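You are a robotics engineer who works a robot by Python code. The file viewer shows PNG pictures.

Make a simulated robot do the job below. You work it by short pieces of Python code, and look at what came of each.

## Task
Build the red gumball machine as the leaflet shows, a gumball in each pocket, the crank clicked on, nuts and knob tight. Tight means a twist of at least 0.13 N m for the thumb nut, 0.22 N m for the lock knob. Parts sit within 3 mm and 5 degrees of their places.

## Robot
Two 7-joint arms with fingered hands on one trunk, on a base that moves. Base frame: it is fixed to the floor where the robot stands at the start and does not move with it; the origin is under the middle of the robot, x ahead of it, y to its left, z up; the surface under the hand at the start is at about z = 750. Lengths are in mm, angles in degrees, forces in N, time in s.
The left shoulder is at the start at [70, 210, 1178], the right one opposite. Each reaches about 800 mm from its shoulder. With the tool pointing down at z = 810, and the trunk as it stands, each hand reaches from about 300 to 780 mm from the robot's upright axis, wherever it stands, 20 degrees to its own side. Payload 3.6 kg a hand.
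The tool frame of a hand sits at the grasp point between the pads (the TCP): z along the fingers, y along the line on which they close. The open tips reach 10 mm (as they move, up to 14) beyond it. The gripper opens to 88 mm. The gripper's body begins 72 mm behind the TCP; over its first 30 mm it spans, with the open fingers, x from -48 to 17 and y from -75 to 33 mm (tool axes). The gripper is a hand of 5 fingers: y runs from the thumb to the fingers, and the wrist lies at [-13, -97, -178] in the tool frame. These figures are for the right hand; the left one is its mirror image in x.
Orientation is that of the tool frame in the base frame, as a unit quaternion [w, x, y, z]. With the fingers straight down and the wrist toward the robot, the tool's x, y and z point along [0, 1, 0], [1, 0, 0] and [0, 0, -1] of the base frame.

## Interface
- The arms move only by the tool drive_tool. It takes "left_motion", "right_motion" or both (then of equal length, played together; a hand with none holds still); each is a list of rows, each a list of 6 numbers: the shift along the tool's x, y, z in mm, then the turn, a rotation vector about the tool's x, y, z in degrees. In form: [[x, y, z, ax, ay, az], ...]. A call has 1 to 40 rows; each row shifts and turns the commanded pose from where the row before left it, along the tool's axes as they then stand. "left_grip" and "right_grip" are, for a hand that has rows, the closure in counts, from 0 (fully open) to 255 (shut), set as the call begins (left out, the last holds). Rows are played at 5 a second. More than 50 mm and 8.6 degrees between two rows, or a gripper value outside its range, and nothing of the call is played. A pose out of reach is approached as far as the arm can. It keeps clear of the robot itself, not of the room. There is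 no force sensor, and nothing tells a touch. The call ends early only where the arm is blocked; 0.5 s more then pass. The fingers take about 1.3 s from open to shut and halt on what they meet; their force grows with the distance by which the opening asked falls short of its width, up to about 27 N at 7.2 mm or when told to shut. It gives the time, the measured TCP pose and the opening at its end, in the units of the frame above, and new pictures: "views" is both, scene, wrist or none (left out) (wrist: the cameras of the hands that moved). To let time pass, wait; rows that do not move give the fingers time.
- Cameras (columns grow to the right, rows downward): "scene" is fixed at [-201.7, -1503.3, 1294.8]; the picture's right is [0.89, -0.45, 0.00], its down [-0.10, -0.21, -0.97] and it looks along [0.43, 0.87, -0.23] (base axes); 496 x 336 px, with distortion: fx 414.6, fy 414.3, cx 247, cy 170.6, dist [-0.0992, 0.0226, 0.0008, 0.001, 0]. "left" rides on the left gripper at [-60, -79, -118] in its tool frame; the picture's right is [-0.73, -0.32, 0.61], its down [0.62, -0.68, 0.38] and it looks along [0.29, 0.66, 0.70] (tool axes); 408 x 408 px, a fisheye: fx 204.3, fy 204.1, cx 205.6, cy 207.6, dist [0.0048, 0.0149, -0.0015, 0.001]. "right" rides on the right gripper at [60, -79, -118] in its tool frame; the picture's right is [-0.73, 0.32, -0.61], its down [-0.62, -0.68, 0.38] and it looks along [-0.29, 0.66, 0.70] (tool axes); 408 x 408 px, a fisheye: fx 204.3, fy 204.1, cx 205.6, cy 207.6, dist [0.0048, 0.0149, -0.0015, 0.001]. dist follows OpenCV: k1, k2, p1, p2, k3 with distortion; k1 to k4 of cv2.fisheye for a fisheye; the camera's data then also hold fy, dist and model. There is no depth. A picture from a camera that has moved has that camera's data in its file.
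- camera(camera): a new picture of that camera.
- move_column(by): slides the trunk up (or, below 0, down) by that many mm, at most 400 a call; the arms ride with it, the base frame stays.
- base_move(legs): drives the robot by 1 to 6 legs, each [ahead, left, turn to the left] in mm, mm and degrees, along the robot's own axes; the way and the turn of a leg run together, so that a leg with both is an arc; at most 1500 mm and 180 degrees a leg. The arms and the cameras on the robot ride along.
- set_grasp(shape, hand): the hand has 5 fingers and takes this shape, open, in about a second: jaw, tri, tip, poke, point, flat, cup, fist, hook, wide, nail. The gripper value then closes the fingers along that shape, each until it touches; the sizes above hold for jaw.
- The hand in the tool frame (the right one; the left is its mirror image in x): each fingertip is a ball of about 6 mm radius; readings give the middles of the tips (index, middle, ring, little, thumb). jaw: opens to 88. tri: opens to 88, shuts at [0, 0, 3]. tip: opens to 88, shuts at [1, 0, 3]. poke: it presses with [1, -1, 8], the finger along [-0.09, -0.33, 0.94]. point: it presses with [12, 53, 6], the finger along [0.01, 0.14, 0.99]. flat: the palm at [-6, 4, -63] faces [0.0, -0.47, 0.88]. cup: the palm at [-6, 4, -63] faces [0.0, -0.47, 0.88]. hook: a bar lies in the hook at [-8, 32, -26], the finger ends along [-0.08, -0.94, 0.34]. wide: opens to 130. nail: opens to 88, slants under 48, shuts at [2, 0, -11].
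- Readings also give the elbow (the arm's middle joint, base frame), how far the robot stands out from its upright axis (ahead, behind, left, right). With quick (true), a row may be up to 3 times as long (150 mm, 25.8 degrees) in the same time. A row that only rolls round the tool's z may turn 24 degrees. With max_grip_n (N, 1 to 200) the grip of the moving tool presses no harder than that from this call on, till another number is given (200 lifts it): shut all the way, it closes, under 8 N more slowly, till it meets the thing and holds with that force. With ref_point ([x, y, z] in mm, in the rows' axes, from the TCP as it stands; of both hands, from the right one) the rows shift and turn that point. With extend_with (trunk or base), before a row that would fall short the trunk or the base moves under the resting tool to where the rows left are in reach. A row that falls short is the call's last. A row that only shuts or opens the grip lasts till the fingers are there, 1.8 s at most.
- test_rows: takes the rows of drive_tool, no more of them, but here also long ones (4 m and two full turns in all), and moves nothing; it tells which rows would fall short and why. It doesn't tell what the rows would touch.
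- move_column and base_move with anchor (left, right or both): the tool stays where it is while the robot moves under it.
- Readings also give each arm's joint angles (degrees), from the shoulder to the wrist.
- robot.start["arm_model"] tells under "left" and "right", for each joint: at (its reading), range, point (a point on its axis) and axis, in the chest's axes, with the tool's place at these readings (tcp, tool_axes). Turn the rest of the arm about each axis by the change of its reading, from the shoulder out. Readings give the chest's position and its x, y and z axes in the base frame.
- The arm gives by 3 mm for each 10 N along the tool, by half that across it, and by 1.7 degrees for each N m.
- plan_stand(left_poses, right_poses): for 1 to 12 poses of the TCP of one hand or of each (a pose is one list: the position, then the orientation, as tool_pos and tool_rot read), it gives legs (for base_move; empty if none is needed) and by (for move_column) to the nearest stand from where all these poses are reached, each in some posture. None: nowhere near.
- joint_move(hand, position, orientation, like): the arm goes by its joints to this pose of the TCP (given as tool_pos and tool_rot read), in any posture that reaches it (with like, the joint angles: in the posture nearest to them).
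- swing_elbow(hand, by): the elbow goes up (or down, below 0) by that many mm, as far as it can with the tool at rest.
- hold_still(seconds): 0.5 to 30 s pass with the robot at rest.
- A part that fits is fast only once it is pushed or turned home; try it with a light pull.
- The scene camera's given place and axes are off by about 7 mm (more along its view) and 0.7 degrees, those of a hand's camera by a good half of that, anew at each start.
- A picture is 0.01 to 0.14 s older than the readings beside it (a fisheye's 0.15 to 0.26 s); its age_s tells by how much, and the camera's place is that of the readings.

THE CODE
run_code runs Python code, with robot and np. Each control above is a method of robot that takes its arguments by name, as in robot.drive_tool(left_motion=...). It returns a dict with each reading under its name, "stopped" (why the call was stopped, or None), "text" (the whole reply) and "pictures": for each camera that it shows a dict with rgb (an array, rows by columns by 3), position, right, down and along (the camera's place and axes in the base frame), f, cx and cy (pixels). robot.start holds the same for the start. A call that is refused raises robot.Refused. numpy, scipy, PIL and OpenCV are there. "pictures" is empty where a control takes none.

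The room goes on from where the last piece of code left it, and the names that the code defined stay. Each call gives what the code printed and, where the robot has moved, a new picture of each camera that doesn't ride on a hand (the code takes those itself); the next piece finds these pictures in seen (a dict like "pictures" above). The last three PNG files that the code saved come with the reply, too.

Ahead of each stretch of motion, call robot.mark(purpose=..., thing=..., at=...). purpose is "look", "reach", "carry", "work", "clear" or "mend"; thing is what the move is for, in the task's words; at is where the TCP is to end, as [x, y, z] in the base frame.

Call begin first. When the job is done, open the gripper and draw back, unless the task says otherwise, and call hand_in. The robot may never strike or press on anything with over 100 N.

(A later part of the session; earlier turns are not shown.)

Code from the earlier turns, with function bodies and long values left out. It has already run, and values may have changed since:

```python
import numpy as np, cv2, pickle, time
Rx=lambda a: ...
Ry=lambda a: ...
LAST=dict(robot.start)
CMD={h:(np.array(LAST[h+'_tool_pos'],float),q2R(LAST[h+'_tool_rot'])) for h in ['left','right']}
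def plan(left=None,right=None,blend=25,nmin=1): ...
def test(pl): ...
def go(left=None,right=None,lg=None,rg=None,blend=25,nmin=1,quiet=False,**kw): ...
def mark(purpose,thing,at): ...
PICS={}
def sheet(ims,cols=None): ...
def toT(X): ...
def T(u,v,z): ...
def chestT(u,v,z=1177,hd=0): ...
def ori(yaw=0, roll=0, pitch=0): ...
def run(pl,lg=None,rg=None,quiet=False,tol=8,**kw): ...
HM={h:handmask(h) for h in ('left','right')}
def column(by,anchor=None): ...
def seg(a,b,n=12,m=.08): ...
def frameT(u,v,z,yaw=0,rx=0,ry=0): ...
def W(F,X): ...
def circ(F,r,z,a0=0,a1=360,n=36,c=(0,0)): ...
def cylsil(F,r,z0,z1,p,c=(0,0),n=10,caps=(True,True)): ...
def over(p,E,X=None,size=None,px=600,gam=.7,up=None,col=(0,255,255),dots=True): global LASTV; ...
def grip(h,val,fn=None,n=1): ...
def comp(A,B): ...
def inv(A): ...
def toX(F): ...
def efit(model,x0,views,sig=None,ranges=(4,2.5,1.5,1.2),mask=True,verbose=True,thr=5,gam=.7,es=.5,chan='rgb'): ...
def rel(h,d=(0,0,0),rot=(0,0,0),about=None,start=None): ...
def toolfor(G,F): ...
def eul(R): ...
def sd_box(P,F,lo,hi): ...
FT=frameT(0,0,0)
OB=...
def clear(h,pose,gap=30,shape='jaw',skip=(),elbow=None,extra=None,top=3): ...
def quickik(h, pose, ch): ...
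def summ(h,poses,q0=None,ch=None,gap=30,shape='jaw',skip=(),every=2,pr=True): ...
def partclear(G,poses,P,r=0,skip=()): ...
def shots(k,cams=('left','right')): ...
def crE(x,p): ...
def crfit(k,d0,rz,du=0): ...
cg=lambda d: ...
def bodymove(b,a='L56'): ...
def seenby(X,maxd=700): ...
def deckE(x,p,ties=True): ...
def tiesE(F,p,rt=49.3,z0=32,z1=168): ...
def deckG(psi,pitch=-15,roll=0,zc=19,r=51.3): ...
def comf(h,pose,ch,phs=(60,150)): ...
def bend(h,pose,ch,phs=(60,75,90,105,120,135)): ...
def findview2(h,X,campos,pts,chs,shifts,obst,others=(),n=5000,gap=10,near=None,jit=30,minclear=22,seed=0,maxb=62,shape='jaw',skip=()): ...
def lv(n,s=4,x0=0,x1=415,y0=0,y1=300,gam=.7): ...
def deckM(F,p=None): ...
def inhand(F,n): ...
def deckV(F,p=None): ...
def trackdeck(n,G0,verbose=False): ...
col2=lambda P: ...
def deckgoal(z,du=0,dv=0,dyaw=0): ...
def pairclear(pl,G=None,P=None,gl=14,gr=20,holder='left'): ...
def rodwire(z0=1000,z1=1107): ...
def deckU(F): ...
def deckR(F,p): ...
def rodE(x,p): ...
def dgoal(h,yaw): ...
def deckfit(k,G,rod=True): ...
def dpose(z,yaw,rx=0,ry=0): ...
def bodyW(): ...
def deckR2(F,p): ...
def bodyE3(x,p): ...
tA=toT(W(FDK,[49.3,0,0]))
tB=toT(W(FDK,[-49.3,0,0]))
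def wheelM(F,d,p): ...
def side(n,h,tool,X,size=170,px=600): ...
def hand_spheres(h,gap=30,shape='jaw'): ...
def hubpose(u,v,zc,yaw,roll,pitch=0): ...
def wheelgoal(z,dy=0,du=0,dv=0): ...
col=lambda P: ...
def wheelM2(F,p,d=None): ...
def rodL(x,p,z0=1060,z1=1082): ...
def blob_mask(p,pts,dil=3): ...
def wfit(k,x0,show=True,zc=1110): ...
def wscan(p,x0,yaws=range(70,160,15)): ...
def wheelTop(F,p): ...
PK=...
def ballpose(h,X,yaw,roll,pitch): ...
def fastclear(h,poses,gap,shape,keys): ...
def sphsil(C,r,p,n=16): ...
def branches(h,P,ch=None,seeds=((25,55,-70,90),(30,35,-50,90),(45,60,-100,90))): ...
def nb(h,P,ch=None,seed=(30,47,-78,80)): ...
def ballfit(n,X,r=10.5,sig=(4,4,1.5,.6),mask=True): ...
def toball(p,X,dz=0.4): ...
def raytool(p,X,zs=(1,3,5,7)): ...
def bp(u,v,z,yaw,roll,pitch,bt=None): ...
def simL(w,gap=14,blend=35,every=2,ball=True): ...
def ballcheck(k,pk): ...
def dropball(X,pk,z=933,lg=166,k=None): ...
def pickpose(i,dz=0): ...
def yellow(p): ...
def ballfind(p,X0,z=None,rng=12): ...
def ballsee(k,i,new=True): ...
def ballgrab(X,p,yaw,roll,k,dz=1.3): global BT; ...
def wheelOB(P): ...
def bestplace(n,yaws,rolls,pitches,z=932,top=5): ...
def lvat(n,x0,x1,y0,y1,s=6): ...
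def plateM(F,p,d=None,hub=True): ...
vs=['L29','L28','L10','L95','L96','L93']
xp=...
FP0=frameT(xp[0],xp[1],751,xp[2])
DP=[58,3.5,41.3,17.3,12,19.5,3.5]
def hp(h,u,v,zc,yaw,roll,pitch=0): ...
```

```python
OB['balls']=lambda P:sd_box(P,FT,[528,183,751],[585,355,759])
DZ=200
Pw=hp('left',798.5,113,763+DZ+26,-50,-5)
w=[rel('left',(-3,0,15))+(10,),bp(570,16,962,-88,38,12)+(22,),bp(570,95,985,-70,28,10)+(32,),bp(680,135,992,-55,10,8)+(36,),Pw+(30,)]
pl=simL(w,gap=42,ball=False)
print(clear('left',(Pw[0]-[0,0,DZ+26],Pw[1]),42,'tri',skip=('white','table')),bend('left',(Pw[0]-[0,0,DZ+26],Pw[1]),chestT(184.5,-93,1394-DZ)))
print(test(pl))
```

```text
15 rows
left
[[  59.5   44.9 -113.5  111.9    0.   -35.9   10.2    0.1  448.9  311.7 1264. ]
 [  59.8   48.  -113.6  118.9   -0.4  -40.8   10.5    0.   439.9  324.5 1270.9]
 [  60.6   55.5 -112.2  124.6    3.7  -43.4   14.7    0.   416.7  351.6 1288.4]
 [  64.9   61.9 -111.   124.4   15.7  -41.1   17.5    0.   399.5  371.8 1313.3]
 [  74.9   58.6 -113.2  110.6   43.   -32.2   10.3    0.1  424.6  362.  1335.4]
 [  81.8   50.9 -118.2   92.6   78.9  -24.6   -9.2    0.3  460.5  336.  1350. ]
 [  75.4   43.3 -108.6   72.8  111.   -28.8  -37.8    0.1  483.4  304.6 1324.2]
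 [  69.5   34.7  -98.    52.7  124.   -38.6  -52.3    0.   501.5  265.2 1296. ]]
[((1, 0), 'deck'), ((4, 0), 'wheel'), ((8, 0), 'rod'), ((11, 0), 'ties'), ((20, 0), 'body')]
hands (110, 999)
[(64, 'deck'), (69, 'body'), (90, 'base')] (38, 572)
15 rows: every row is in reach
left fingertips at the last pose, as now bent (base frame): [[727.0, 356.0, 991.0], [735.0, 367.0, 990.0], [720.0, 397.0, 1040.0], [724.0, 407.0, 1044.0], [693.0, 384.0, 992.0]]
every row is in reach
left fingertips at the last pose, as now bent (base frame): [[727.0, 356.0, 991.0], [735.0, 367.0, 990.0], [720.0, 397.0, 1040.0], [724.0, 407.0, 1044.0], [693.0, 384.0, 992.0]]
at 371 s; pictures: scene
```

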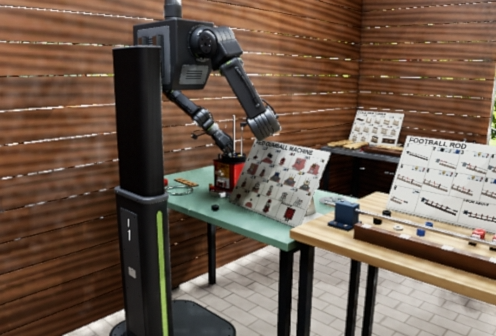

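```python
mark('reach','white plate',Pw[0]-[0,0,DZ+26])
run(pl)
shots(113,('right',))
column(-DZ,'right')
shots(114)
pL=PICS['L114']
xp=efit(lambda x,p:plateM(frameT(x[0],x[1],x[2],x[3]),p,x[4:]),[798.5,113,751,-87.3]+DP,['L114'],sig=[3,3,1,3,.5,1,2,2,1,2,.5],ranges=(5,3,2,1.5,1.2))
FP0=frameT(*xp[:4])
sheet([over(pL,plateM(FP0,pL,xp[4:]),px=900,gam=1.1),over('R113',wheelTop(frameT(621.9,-9.6,904,92.5),PICS['R113']),X=T(622,-9.6,920),size=140,px=900)]).save('a.png')
```

```text
left T [795.4 115.  994.5] errT [-3.3  1.8  2.5] rerr [-0.  -0.2  0.1] gap 30.2 
   q [68.5, 36.7, -95.2, 56.4, 119.1, -38.3, -49.0] elbowT [ 494.6  280.3 1294.9]
t 374.3 chestT [ 184.6  -94.6 1393.2] stopped None
left T [795.3 113.8 794.3] errT [0. 0. 0.] rerr [0. 0. 0.] gap 30.2 
   q [69.3, 36.5, -96.8, 56.2, 120.6, -37.9, -49.5] elbowT [ 498.7  276.2 1095.2]
right T [ 675.3 -114.5 1057.8] errT [0. 0. 0.] rerr [0. 0. 0.] gap 28.1 
   q [30.2, 35.5, -37.5, 131.9, 26.1, -47.5, 21.8] elbowT [ 403.  -471.3  981.4]
t 378.4 chestT [ 185.4  -94.5 1193.1] stopped None
x [798.2 113.  750.7 -87.2  57.4   3.2  41.1  17.   11.8  19.7   3.1] 
 sd [0.3 0.2 0.8 0.3 0.2 0.8 0.2 0.2 0.3 1.2 0.1] 
 {'L114': (68, 0.14)}
at 379 s; pictures: scene, a.png
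```

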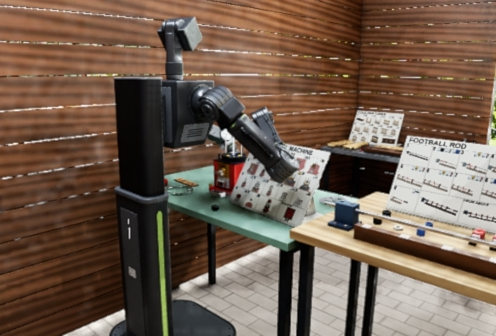

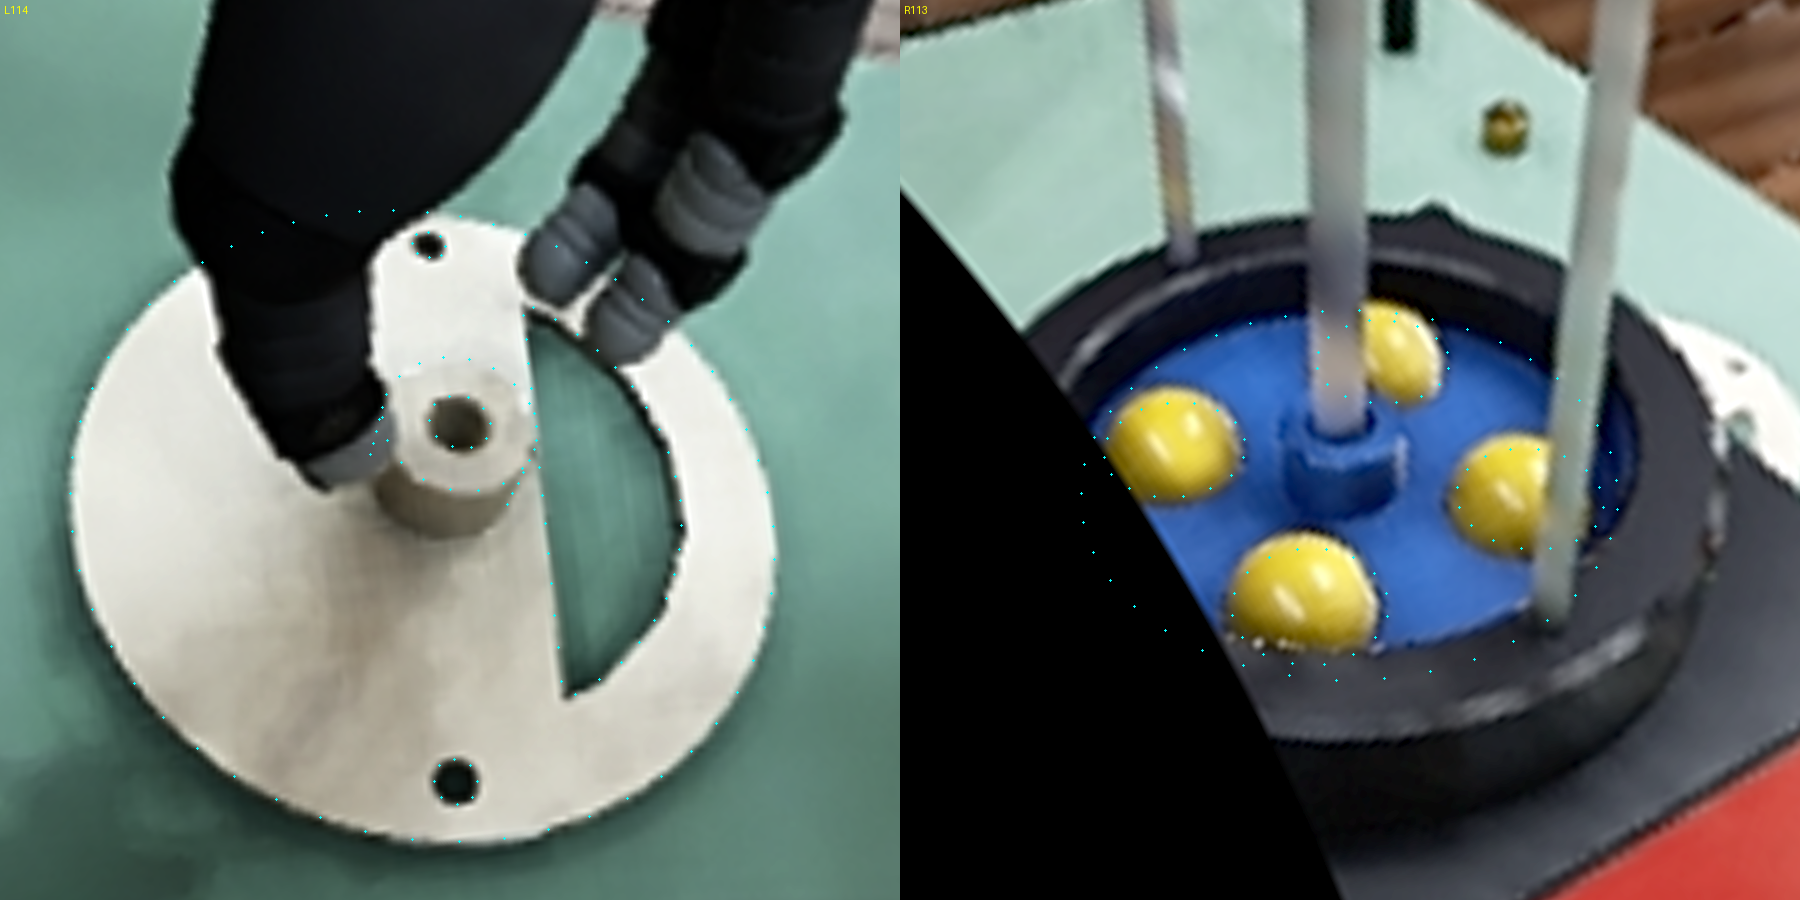

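```python
DP=list(xp[4:])
Xh=W(FP0,[0,0,11.8]); d=Xh-W(pL['toolb'],np.array([0,0.5,3.3]))
go(left=[(CMD['left'][0]+d,CMD['left'][1],6)],lg=135)
shots(115,('left',)); pL=PICS['L115']
def pfitplate(n,x0,sig=(3,3,2,4,3,3),**k):
    return efit(lambda x,p:plateM(frameT(*x),p),x0,n if isinstance(n,list) else [n],sig=sig,**k)
x=pfitplate('L115',list(xp[:4])+[0,0],sig=(3,3,1.5,2,.3,.3))
print('hub in tool',pL['toolb'][1].T@(W(frameT(*x),[0,0,11.8])-pL['toolb'][0]),LAST['left_fingertips'])
over(pL,plateM(frameT(*x),pL),px=800,gam=1.1).save('a.png')
```

```text
left T [800.1 113.1 765.9] errT [ 1.8  0.5 -0.4] rerr [0.  0.  0.2] gap 39.7 
   q [64.9, 32.5, -93.5, 48.5, 122.1, -38.5, -55.3] elbowT [ 500.4  256.9 1074.7]
t 380.7 chestT [ 185.3  -94.6 1193.1] stopped None
x [799.7 113.2 750.5 -87.   -0.1  -0. ] 
 sd [0.1 0.1 0.2 0.2 0.2 0.3] 
 {'L115': (61, 0.11)}
hub in tool [0.9 0.5 2.8] [[-6.6, 26.0, 4.2], [7.5, 25.0, 3.5], [20.6, -6.2, -46.2], [31.5, -6.6, -51.7], [-0.5, -27.2, 2.8]]
at 381 s; pictures: scene, a.png
```

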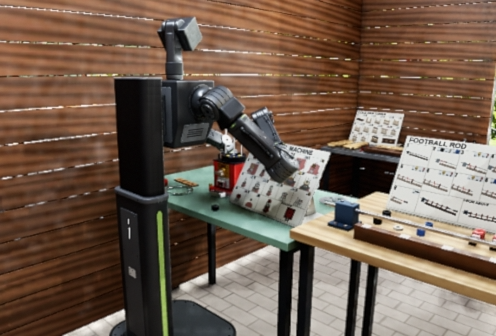

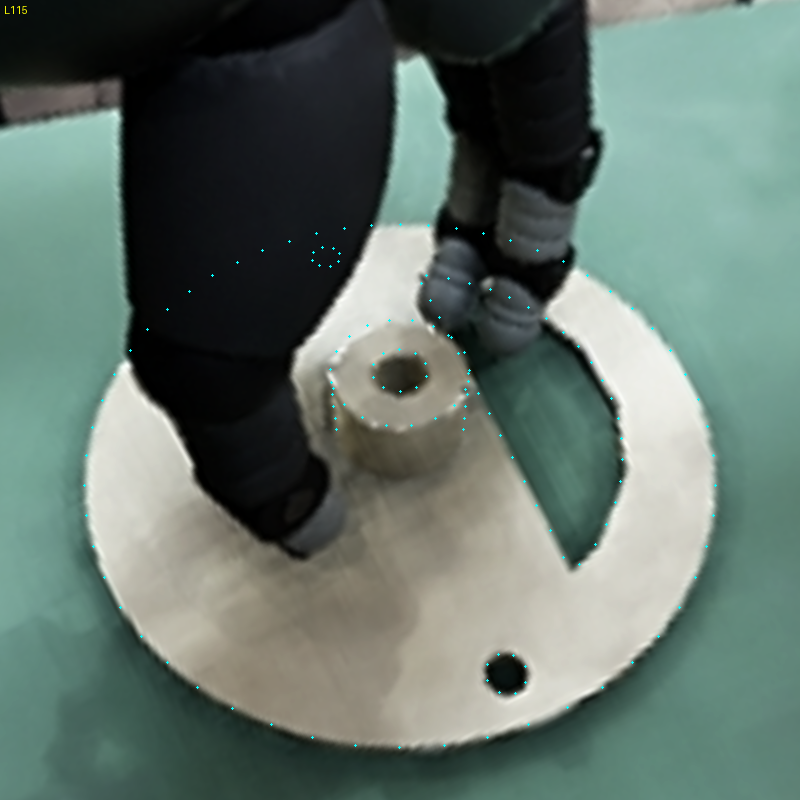

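```python
grip('left',255,12,n=3)
shots(116,('left',)); pL=PICS['L116']
x=pfitplate('L116',x,sig=(3,3,1.5,5,2,2),ranges=(5,3,2,1.5))
GP=comp(inv(pL['toolb']),frameT(*x))
print([ (frameT(*x)[1].T@(W(pL['toolb'],t)-frameT(*x)[0])).round(1) for t in np.array(LAST['left_fingertips'])[[0,1,4]]])
over(pL,plateM(frameT(*x),pL),px=800,gam=1.1).save('a.png')
```

```text
left gap 15.5 [[-6.5, 12.7, 4.3], [7.5, 11.7, 2.8], [21.2, -5.8, -51.9], [29.6, -6.6, -56.7], [-0.4, -17.4, 1.9]] T [800.  113.  765.6] t 383.3 None
x [798.9 114.2 750.6 -86.   -0.2  -0.2] 
 sd [0.1 0.1 0.2 0.3 0.3 0.5] 
 {'L116': (62, 0.11)}
[array([15.3,  2. , 10.7]), array([ 6.2, 12.8, 11. ]), array([-12.8, -10.6,  12.7])]
at 384 s; pictures: scene, a.png
```

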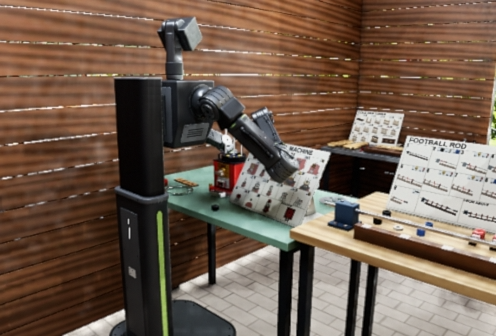

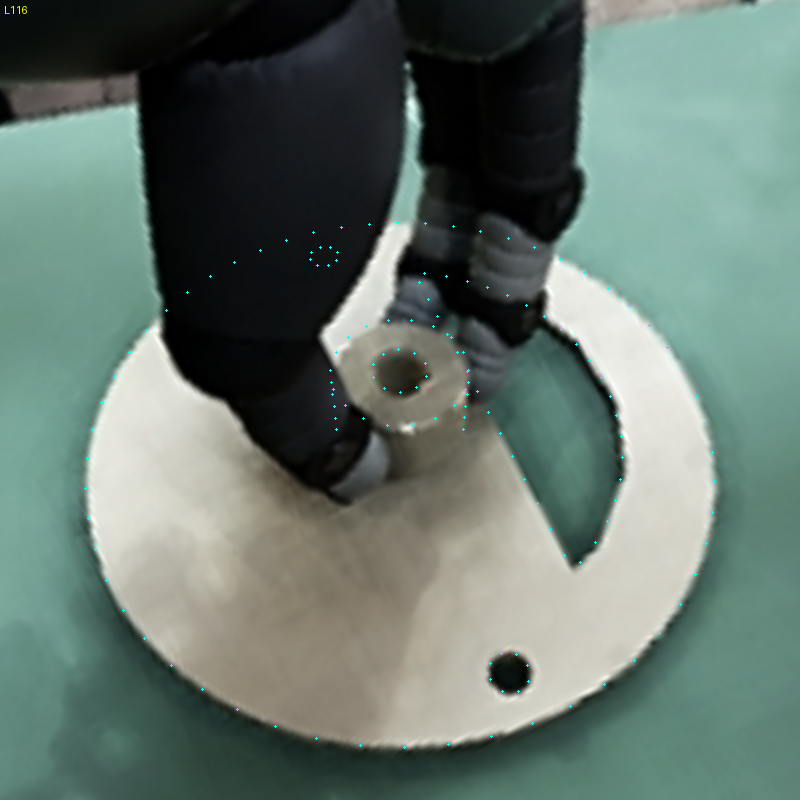

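```python
OB.pop('white',None)
def plategoal(z,yaw,du=0,dv=0): return frameT(622.3+du,-9.7+dv,z,yaw)
mark('carry','white plate',toolfor(GP,plategoal(1120,-18))[0])
column(200,'right')
shots(117,('left',)); pL=PICS['L117']
x=pfitplate('L117',toX(comp(pL['toolb'],GP)),sig=(3,3,2,5,4,4),ranges=(5,3,2,1.5))
GP=comp(inv(pL['toolb']),frameT(*x))
over(pL,plateM(frameT(*x),pL),px=700,gam=1.1).save('a.png')
PPL=np.array([[58*np.cos(t),58*np.sin(t),0] for t in np.linspace(0,2*np.pi,24,endpoint=False)]+[[30*np.cos(t),30*np.sin(t),0] for t in np.linspace(0,2*np.pi,12,endpoint=False)]+[[0,0,0]])
w=[toolfor(GP,frameT(765,110,1060,-72))+(30,),toolfor(GP,frameT(700,70,1138,-50))+(30,),toolfor(GP,plategoal(1138,-18))+(25,),toolfor(GP,plategoal(1118,-18))+(10,)]
print(eul(w[-1][1]))
pl=simL(w,gap=24,ball=False,blend=45); print(partclear(GP,pl['left'],PPL)); print(pairclear({'left':pl['left'],'right':[CMD['right']]*len(pl['left'])},GP,PPL,24,28)); print(test(pl))
```

```text
left T [798.9 112.8 964.8] errT [0. 0. 0.] rerr [0. 0. 0.] gap 14.7 
   q [65.1, 32.3, -94.4, 48.1, 123.3, -38.3, -55.9] elbowT [ 497.8  253.7 1275.7]
right T [ 675.2 -113.  1057.1] errT [0. 0. 0.] rerr [0. 0. 0.] gap 28.1 
   q [10.4, 31.8, -42.9, 108.5, 12.4, -13.6, 14.1] elbowT [ 324.8 -450.7 1130.2]
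t 387.3 chestT [ 185.4  -94.6 1394.8] stopped None
x [799.4 114.7 949.9 -90.4   0.2   0.7] 
 sd [0.1 0.1 0.2 0.2 0.3 0.5] 
 {'L117': (63, 0.11)}
[22.3 -4.3 -0.7]
16 rows
left
[[  67.9   35.9  -97.8   55.6  120.5  -34.7  -47.6    0.   497.2  270.9 1291.5]
 [  82.1   44.2 -112.8   76.9  106.3  -24.7  -15.3    0.2  487.7  308.9 1351. ]
 [  98.3   47.2 -127.    93.7   78.9  -22.    28.8    0.   478.5  323.5 1410. ]
 [ 101.8   51.5 -122.6  109.4   55.6  -37.4   62.3    0.1  461.8  339.1 1422.6]
 [ 102.7   50.6 -118.3  120.7   47.9  -54.8   84.     0.   465.1  335.1 1428.5]
 [ 101.8   43.6 -117.1  126.5   45.1  -69.8  104.5    0.   490.5  307.1 1431.1]
 [ 110.9   29.  -126.   129.1   51.6  -75.6  129.5    0.1  520.5  242.4 1478.6]
 [ 111.4   22.9 -129.2  128.4   52.8  -76.   138.3    0.2  531.1  213.  1483.8]
 [ 110.7   22.7 -129.5  128.1   52.1  -76.   138.7    0.   532.5  212.  1480.3]]
[((20, 15), 'rod'), ((70, 15), 'ties'), ((128, 0), 'deck'), ((134, 0), 'body'), ((156, 15), 'leaf')]
hands (89, 999)
[((10, 15), 'rod'), ((54, 15), 'ties'), ((87, 0), 'deck'), ((92, 0), 'body')]
[(212, 201), (208, 184), (203, 171), (199, 161), (190, 149), (177, 134), (168, 123), (161, 116), (149, 103), (135, 89), (122, 77), (110, 66), (101, 56), (94, 48), (90, 46), (88, 44)]
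16 rows: every row is in reach
left fingertips at the last pose, as now bent (base frame): [[604.0, 200.0, 1130.0], [594.0, 211.0, 1130.0], [570.0, 214.0, 1187.0], [563.0, 220.0, 1190.0], [577.0, 188.0, 1131.0]]
every row is in reach
left fingertips at the last pose, as now bent (base frame): [[604.0, 200.0, 1130.0], [594.0, 211.0, 1130.0], [570.0, 214.0, 1187.0], [563.0, 220.0, 1190.0], [577.0, 188.0, 1131.0]]
at 388 s; pictures: scene, a.png
```

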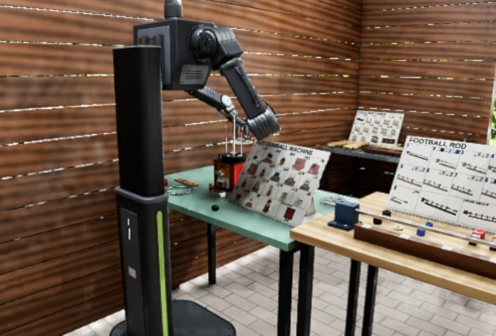

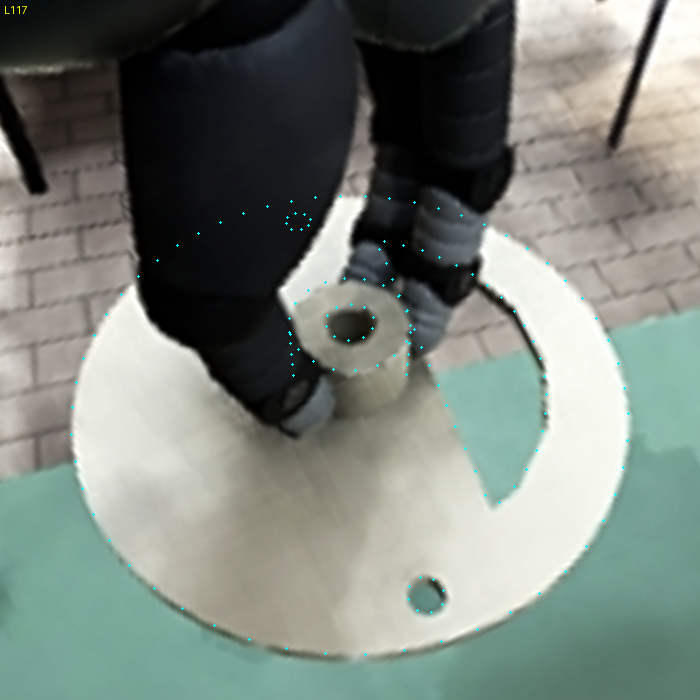

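```python
w=[toolfor(GP,frameT(765,110,1060,-76))+(30,),toolfor(GP,frameT(700,70,1138,-58))+(30,),toolfor(GP,plategoal(1138,-30))+(25,),toolfor(GP,plategoal(1118,-30))+(10,)]
pl=plan(left=w,blend=45); print(partclear(GP,pl['left'],PPL)); run(pl)
shots(118)
def platecheck(k,x0=None,zc=1112):
    pL=PICS['L%s'%k]; pR=PICS['R%s'%k]
    xL=pfitplate([pL],x0 if x0 is not None else toX(comp(pL['toolb'],GP)),sig=(3,3,2,5,4,4),ranges=(5,3,2,1.5))
    xR=pfitplate([pR],xL,sig=(3,3,3,1,3,3),ranges=(5,3,2,1.5),mask=False)
    ties=[seg(T(tA[0],tA[1],930),T(tA[0],tA[1],1062),20,0),seg(T(tB[0],tB[1],930),T(tB[0],tB[1],1062),20,0),seg(T(622.3,-9.7,930),T(622.3,-9.7,1106),25,0)]
    sheet([over(pL,plateM(frameT(*xL),pL)+ties,X=T(622,-9.6,zc),size=150,px=900,gam=1.1),over(pR,plateM(frameT(*xR),pR)+ties,X=T(622,-9.6,zc-15),size=150,px=900,gam=.9)]).save('a.png')
    return xL,xR
xL,xR=platecheck(118)
def rodR(x,p):
    Fr=frameT(x[0],x[1],0); return cylsil(Fr,4,1062,1082,p,n=12,caps=(False,False))+cylsil(Fr,3.8,1087,1102,p,n=8,caps=(False,False))
xr=efit(rodR,[622.3,-9.7],['R118'],sig=[1.5,1.5],mask=False); print(toT(PICS['R118']['position']),toT(PICS['L118']['position']))
```

```text
[((10, 14), 'rod'), ((54, 14), 'ties'), ((87, 0), 'deck'), ((92, 0), 'body')]
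left T [ 622.7  -11.4 1132.9] errT [-0.2 -0.7  0.2] rerr [-0.1 -0.2  0. ] gap 13.9 
   q [102.2, 32.6, -121.0, 130.4, 43.4, -77.1, 121.5] elbowT [ 522.1  262.3 1437.3]
t 391.4 chestT [ 184.1  -94.  1394.6] stopped None
x [ 621.5  -12.3 1118.4  -26.5    0.2   -0.9] 
 sd [0.1 0.1 0.2 0.3 0.6 0.4] 
 {'L118': (62, 0.21)}
x [ 620.4  -12.7 1118.8  -27.    -0.6    0.1] 
 sd [0.3 0.4 0.1 0.4 0.1 0.1] 
 {'R118': (110, 0.13)}
x [621.   -8.8] 
 sd [0.7 1.2] 
 {'R118': (39, 0.2)}
[ 529.1 -164.6 1084.6] [ 555.1  -76.1 1247.1]
at 392 s; pictures: scene, a.png
```

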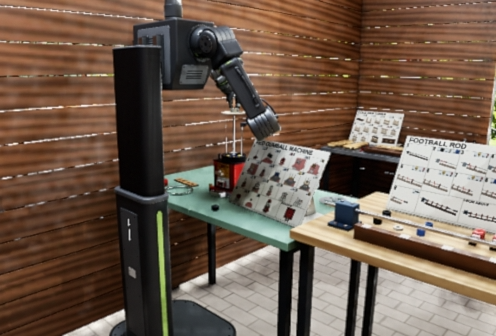

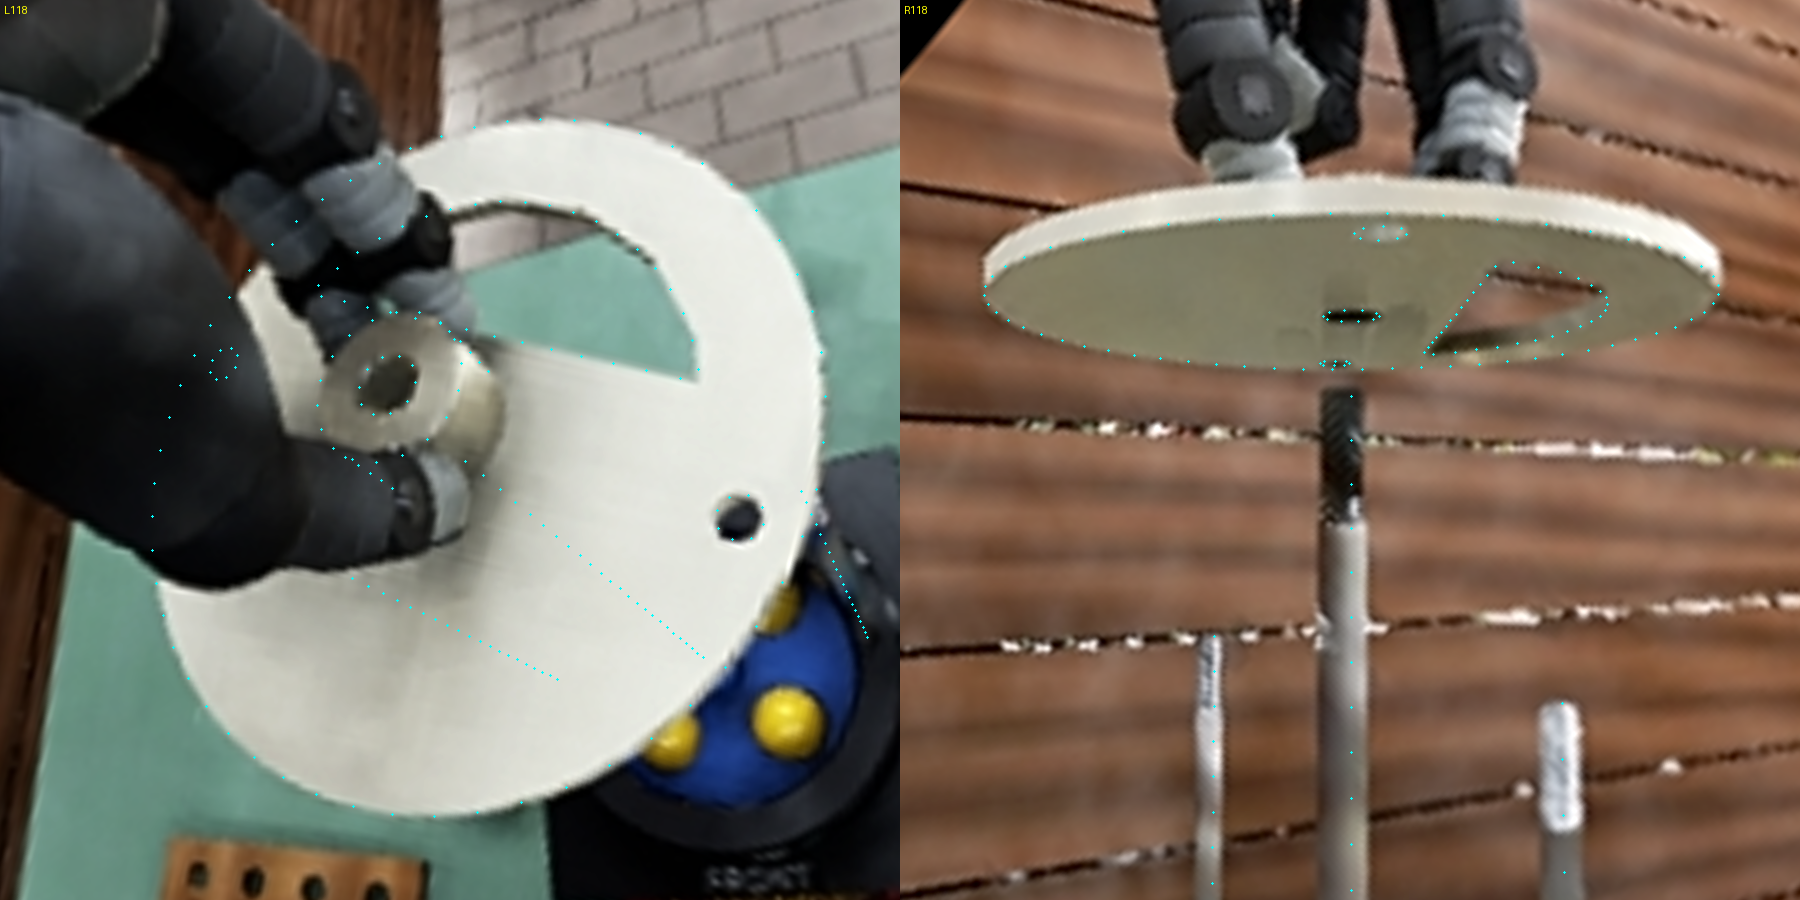

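```python
def rods3(x,p,zlo=960,ztie=1040,top=True):
    F=frameT(x[0],x[1],0,x[2]); E=cylsil(frameT(x[0]+.3,x[1]-.1,0),4,max(zlo,ztie-60),1080 if top else ztie,p,n=14,caps=(False,False))
    for s in (1,-1):
        c=toT(W(F,[0,s*49.3,0])); E+=cylsil(frameT(c[0],c[1],0),2.5,zlo,ztie,p,n=14,caps=(False,False))
    return E
xr3=efit(rods3,[621.7,-9.6,2.4],['R118'],sig=[3,3,.2],mask=False)
pL=PICS['L118']; q=dict(pL); q['mask']=((HM['left']>0)|(blob_mask(pL,W(frameT(*xL),PPL))>0)).astype(np.uint8)
def deckballs(x,p):
    F=frameT(x[0],x[1],x[2],x[3]); return deckM(F,p)+[sphsil(T(PK[n][0]+x[0]-621.9,PK[n][1]+x[1]+9.6,x[2]+20.1),10.65,p) for n in ('FR','FL')]
xd=efit(deckballs,[621.7,-9.6,894.2,92.4],[q],sig=[3,3,1,.5])
over(pL,deckballs(xd,pL),X=T(622,-9.6,930),size=220,px=800).save('a.png')
```

```text
x [619.5 -11.6   2.3] 
 sd [0.5 0.7 0.2] 
 {'R118': (80, 0.23)}
x [622.8  -9.8 894.1  92.4] 
 sd [0.2 0.2 0.8 0.2] 
 {'L118': (101, 0.26)}
at 392 s; pictures: a.png
```

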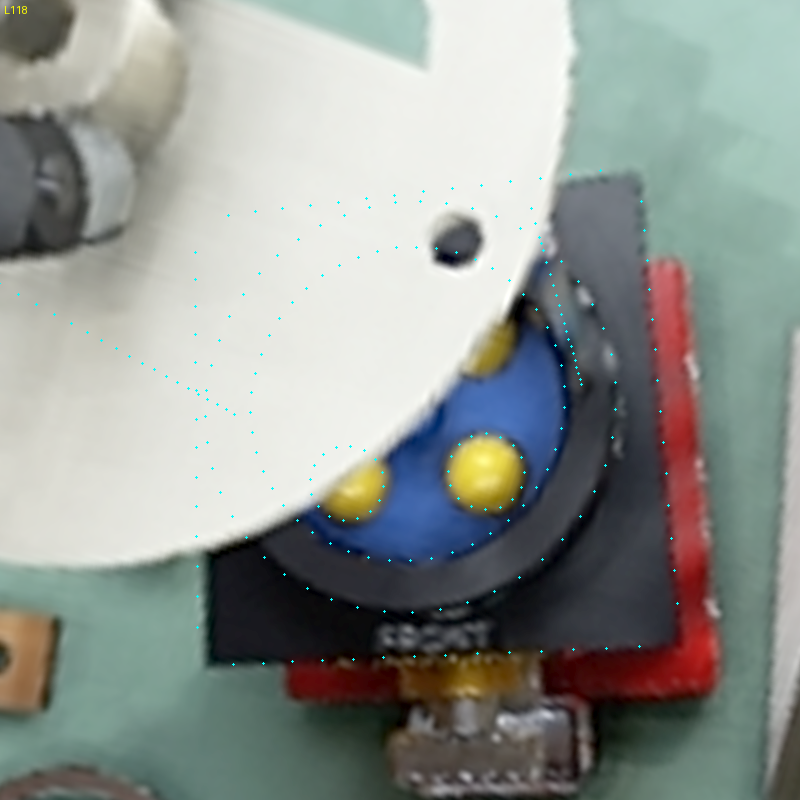

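```python
go(left=[rel('left',(0,2.2,-10))+(4,)])
shots(119)
xL,xR=platecheck(119,xL+[0,2.2,-10,0,0,0])
xr=efit(rodR,[621,-10],['R119'],sig=[1.5,1.5],mask=False)
pL=PICS['L119']; q=dict(pL); q['mask']=((HM['left']>0)|(blob_mask(pL,W(frameT(*xL),PPL))>0)).astype(np.uint8)
xd=efit(deckballs,[621.7,-9.6,894.2,92.4],[q],sig=[3,3,1,.5])
nn_=np.array([.86,-.51]); print('lateral',(xR[:2]-xr)@nn_)
```

```text
left T [ 622.8  -10.4 1123.3] errT [-0.1 -1.8  0.6] rerr [-0.1 -0.2  0. ] gap 13.9 
   q [103.5, 30.8, -125.1, 129.7, 42.0, -74.6, 124.5] elbowT [ 521.4  251.5 1442.6]
t 393.1 chestT [ 185.1  -95.  1395.9] stopped None
x [ 621.4  -10.4 1108.5  -26.3    0.5   -1.3] 
 sd [0.1 0.1 0.2 0.3 0.6 0.4] 
 {'L119': (62, 0.22)}
x [ 620.6  -10.9 1109.   -26.7   -0.7    0.1] 
 sd [0.3 0.5 0.1 0.4 0.1 0.1] 
 {'R119': (115, 0.11)}
x [620.5  -9.4] 
 sd [0.7 1.2] 
 {'R119': (40, 0.2)}
x [622.7  -9.4 894.   92.5] 
 sd [0.2 0.1 0.8 0.2] 
 {'L119': (103, 0.29)}
lateral 0.8136529105111036
at 394 s; pictures: scene, a.png
```

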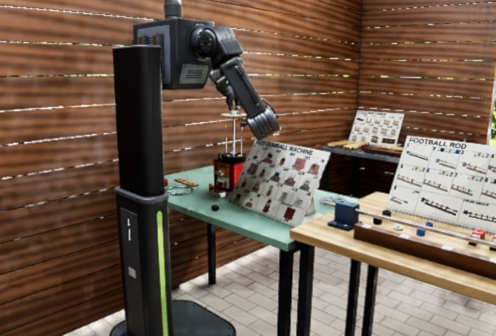

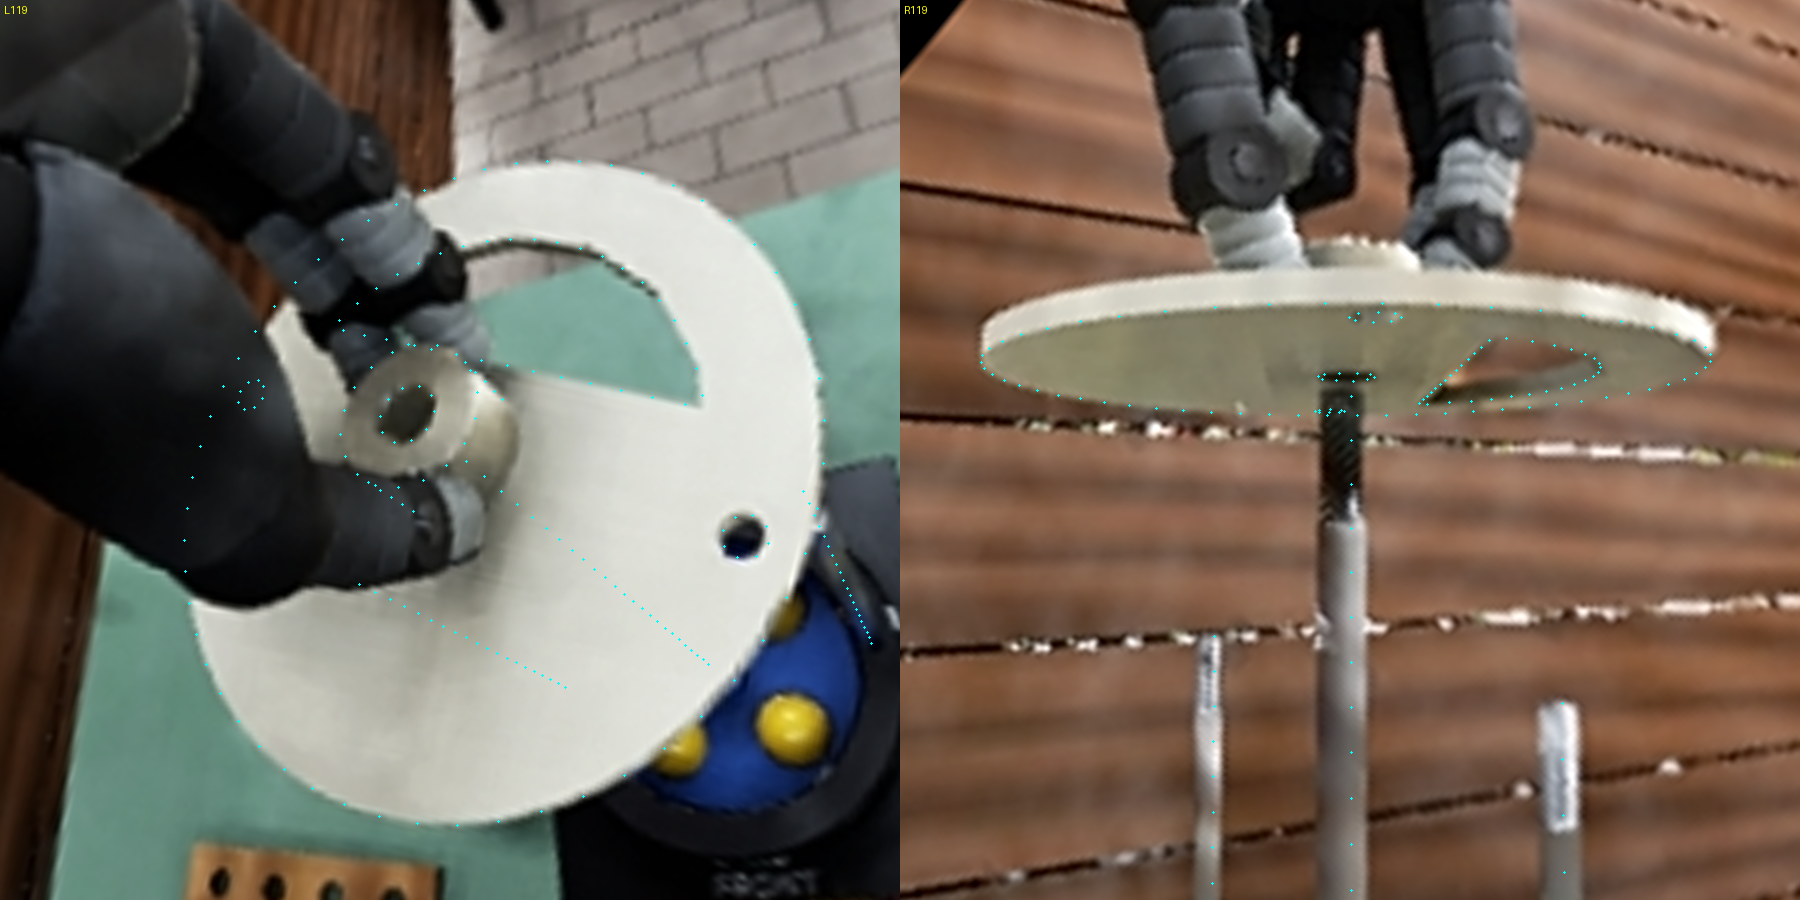

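```python
go(left=[rel('left',(-.3,.7,-1.5))+(2,),rel('left',(-.3,.7,-12))+(3,)],blend=1)
shots(120)
xL,xR=platecheck(120,xL+[0,.7,-12,0,0,0],zc=1100)
```

```text
left T [ 622.8   -8.4 1111.7] errT [ 0.2 -0.5  1. ] rerr [-0.1 -0.2  0. ] gap 13.7 
   q [101.7, 30.8, -125.8, 129.1, 39.9, -74.5, 125.1] elbowT [ 526.   251.  1436.8]
t 395.2 chestT [ 185.2  -95.2 1395.9] stopped None
x [ 621.7   -9.9 1097.   -23.6   -0.4   -1.2] 
 sd [0.1 0.1 0.2 0.3 0.5 0.4] 
 {'L120': (63, 0.22)}
x [ 620.3  -10.  1097.1  -23.9   -1.6    0.2] 
 sd [0.4 0.7 0.1 0.7 0.1 0.1] 
 {'R120': (112, 0.15)}
at 396 s; pictures: scene, a.png
```

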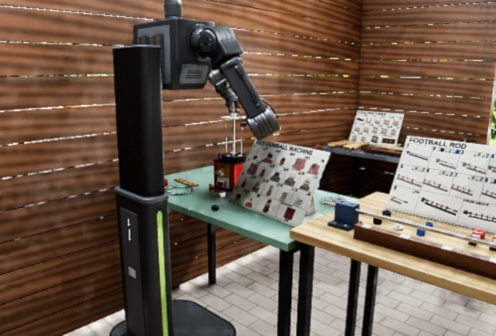

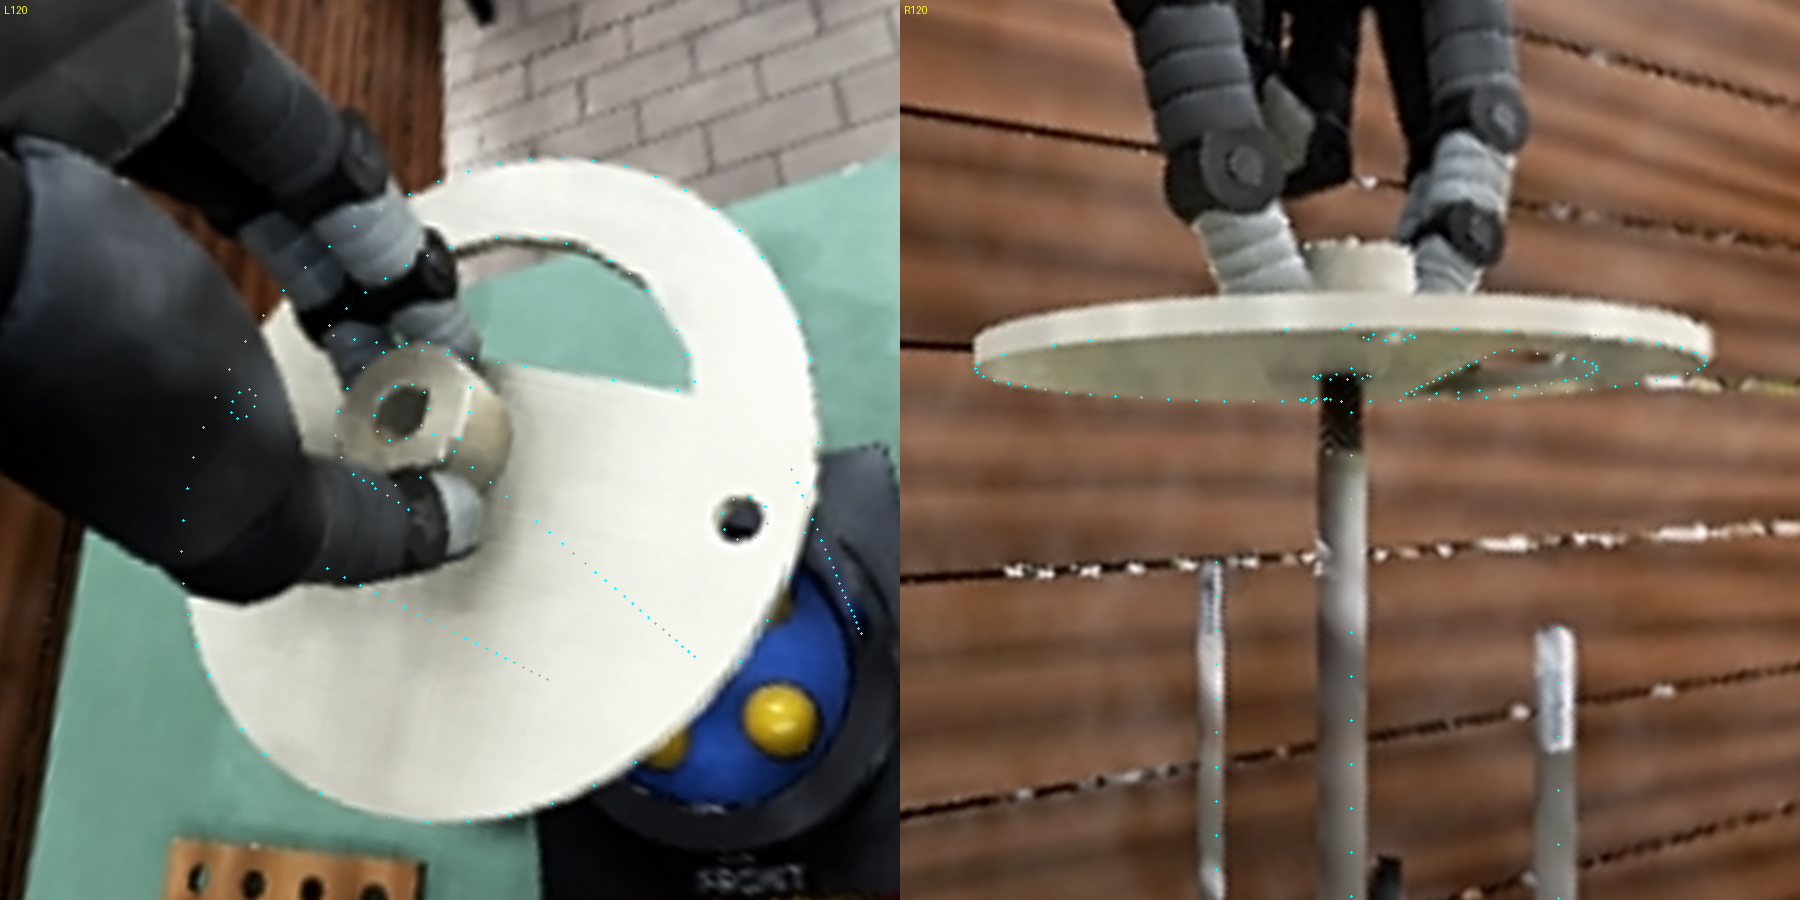

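```python
C_=T(621.7,-9.9,1097)
P=rel('left',(0,0,-33),(1,0,11),about=C_)
pl=plan(left=[P+(6,)]); summ('left',pl['left'],gap=24,shape='tri',every=3); print(test(pl)[:60])
run(pl)
shots(121)
xL,xR=platecheck(121,xL+[0,0,-33,11,1,0],zc=1075)
```

```text
left
[[ 101.2   30.6 -126.2  128.5   39.7  -74.6  125.8    0.   526.6  249.7 1433.2]
 [ 101.7   26.7 -129.   126.8   40.8  -75.4  132.1    0.2  534.5  231.5 1435.9]
 [ 101.8   22.8 -131.5  124.9   42.4  -76.   138.     0.1  541.5  212.9 1437. ]
 [ 101.7   21.  -132.6  123.8   43.3  -76.2  140.7    0.   544.5  203.7 1436.7]]
[((6, 0), 'rod'), ((31, 8), 'ties'), ((124, 8), 'leaf'), ((142, 8), 'wheel'), ((143, 8), 'deck')]
9 rows: every row is in reach
left fingertips at the last pose, as now bent (base frame): [[604.0, 202.0, 1075.0], [594.0, 212.0, 1074.0], [569.0, 216.0, 1132.0], [562.0, 222.0, 1135.0], [577.0, 188.0, 1076.0]]
every row is in reach
left fingertips at the last pose, as n
left T [ 621.6   -8.5 1077.9] errT [-0.6 -0.5  0.1] rerr [-0.1 -0.2  0.1] gap 14.0 
   q [101.3, 21.4, -131.4, 124.2, 43.4, -77.5, 140.4] elbowT [ 540.1  210.6 1432.4]
t 397.9 chestT [ 184.6  -95.1 1394.6] stopped None
x [ 620.5   -9.6 1063.   -13.5    0.7   -1.3] 
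 sd [0.1 0.1 0.2 0.3 0.6 0.4] 
 {'L121': (62, 0.24)}
x [ 614.8  -19.  1064.   -14.     1.1   -1.1] 
 sd [0.4 0.6 0.1 0.9 0.1 0.1] 
 {'R121': (123, 0.33)}
at 398 s; pictures: scene, a.png
```

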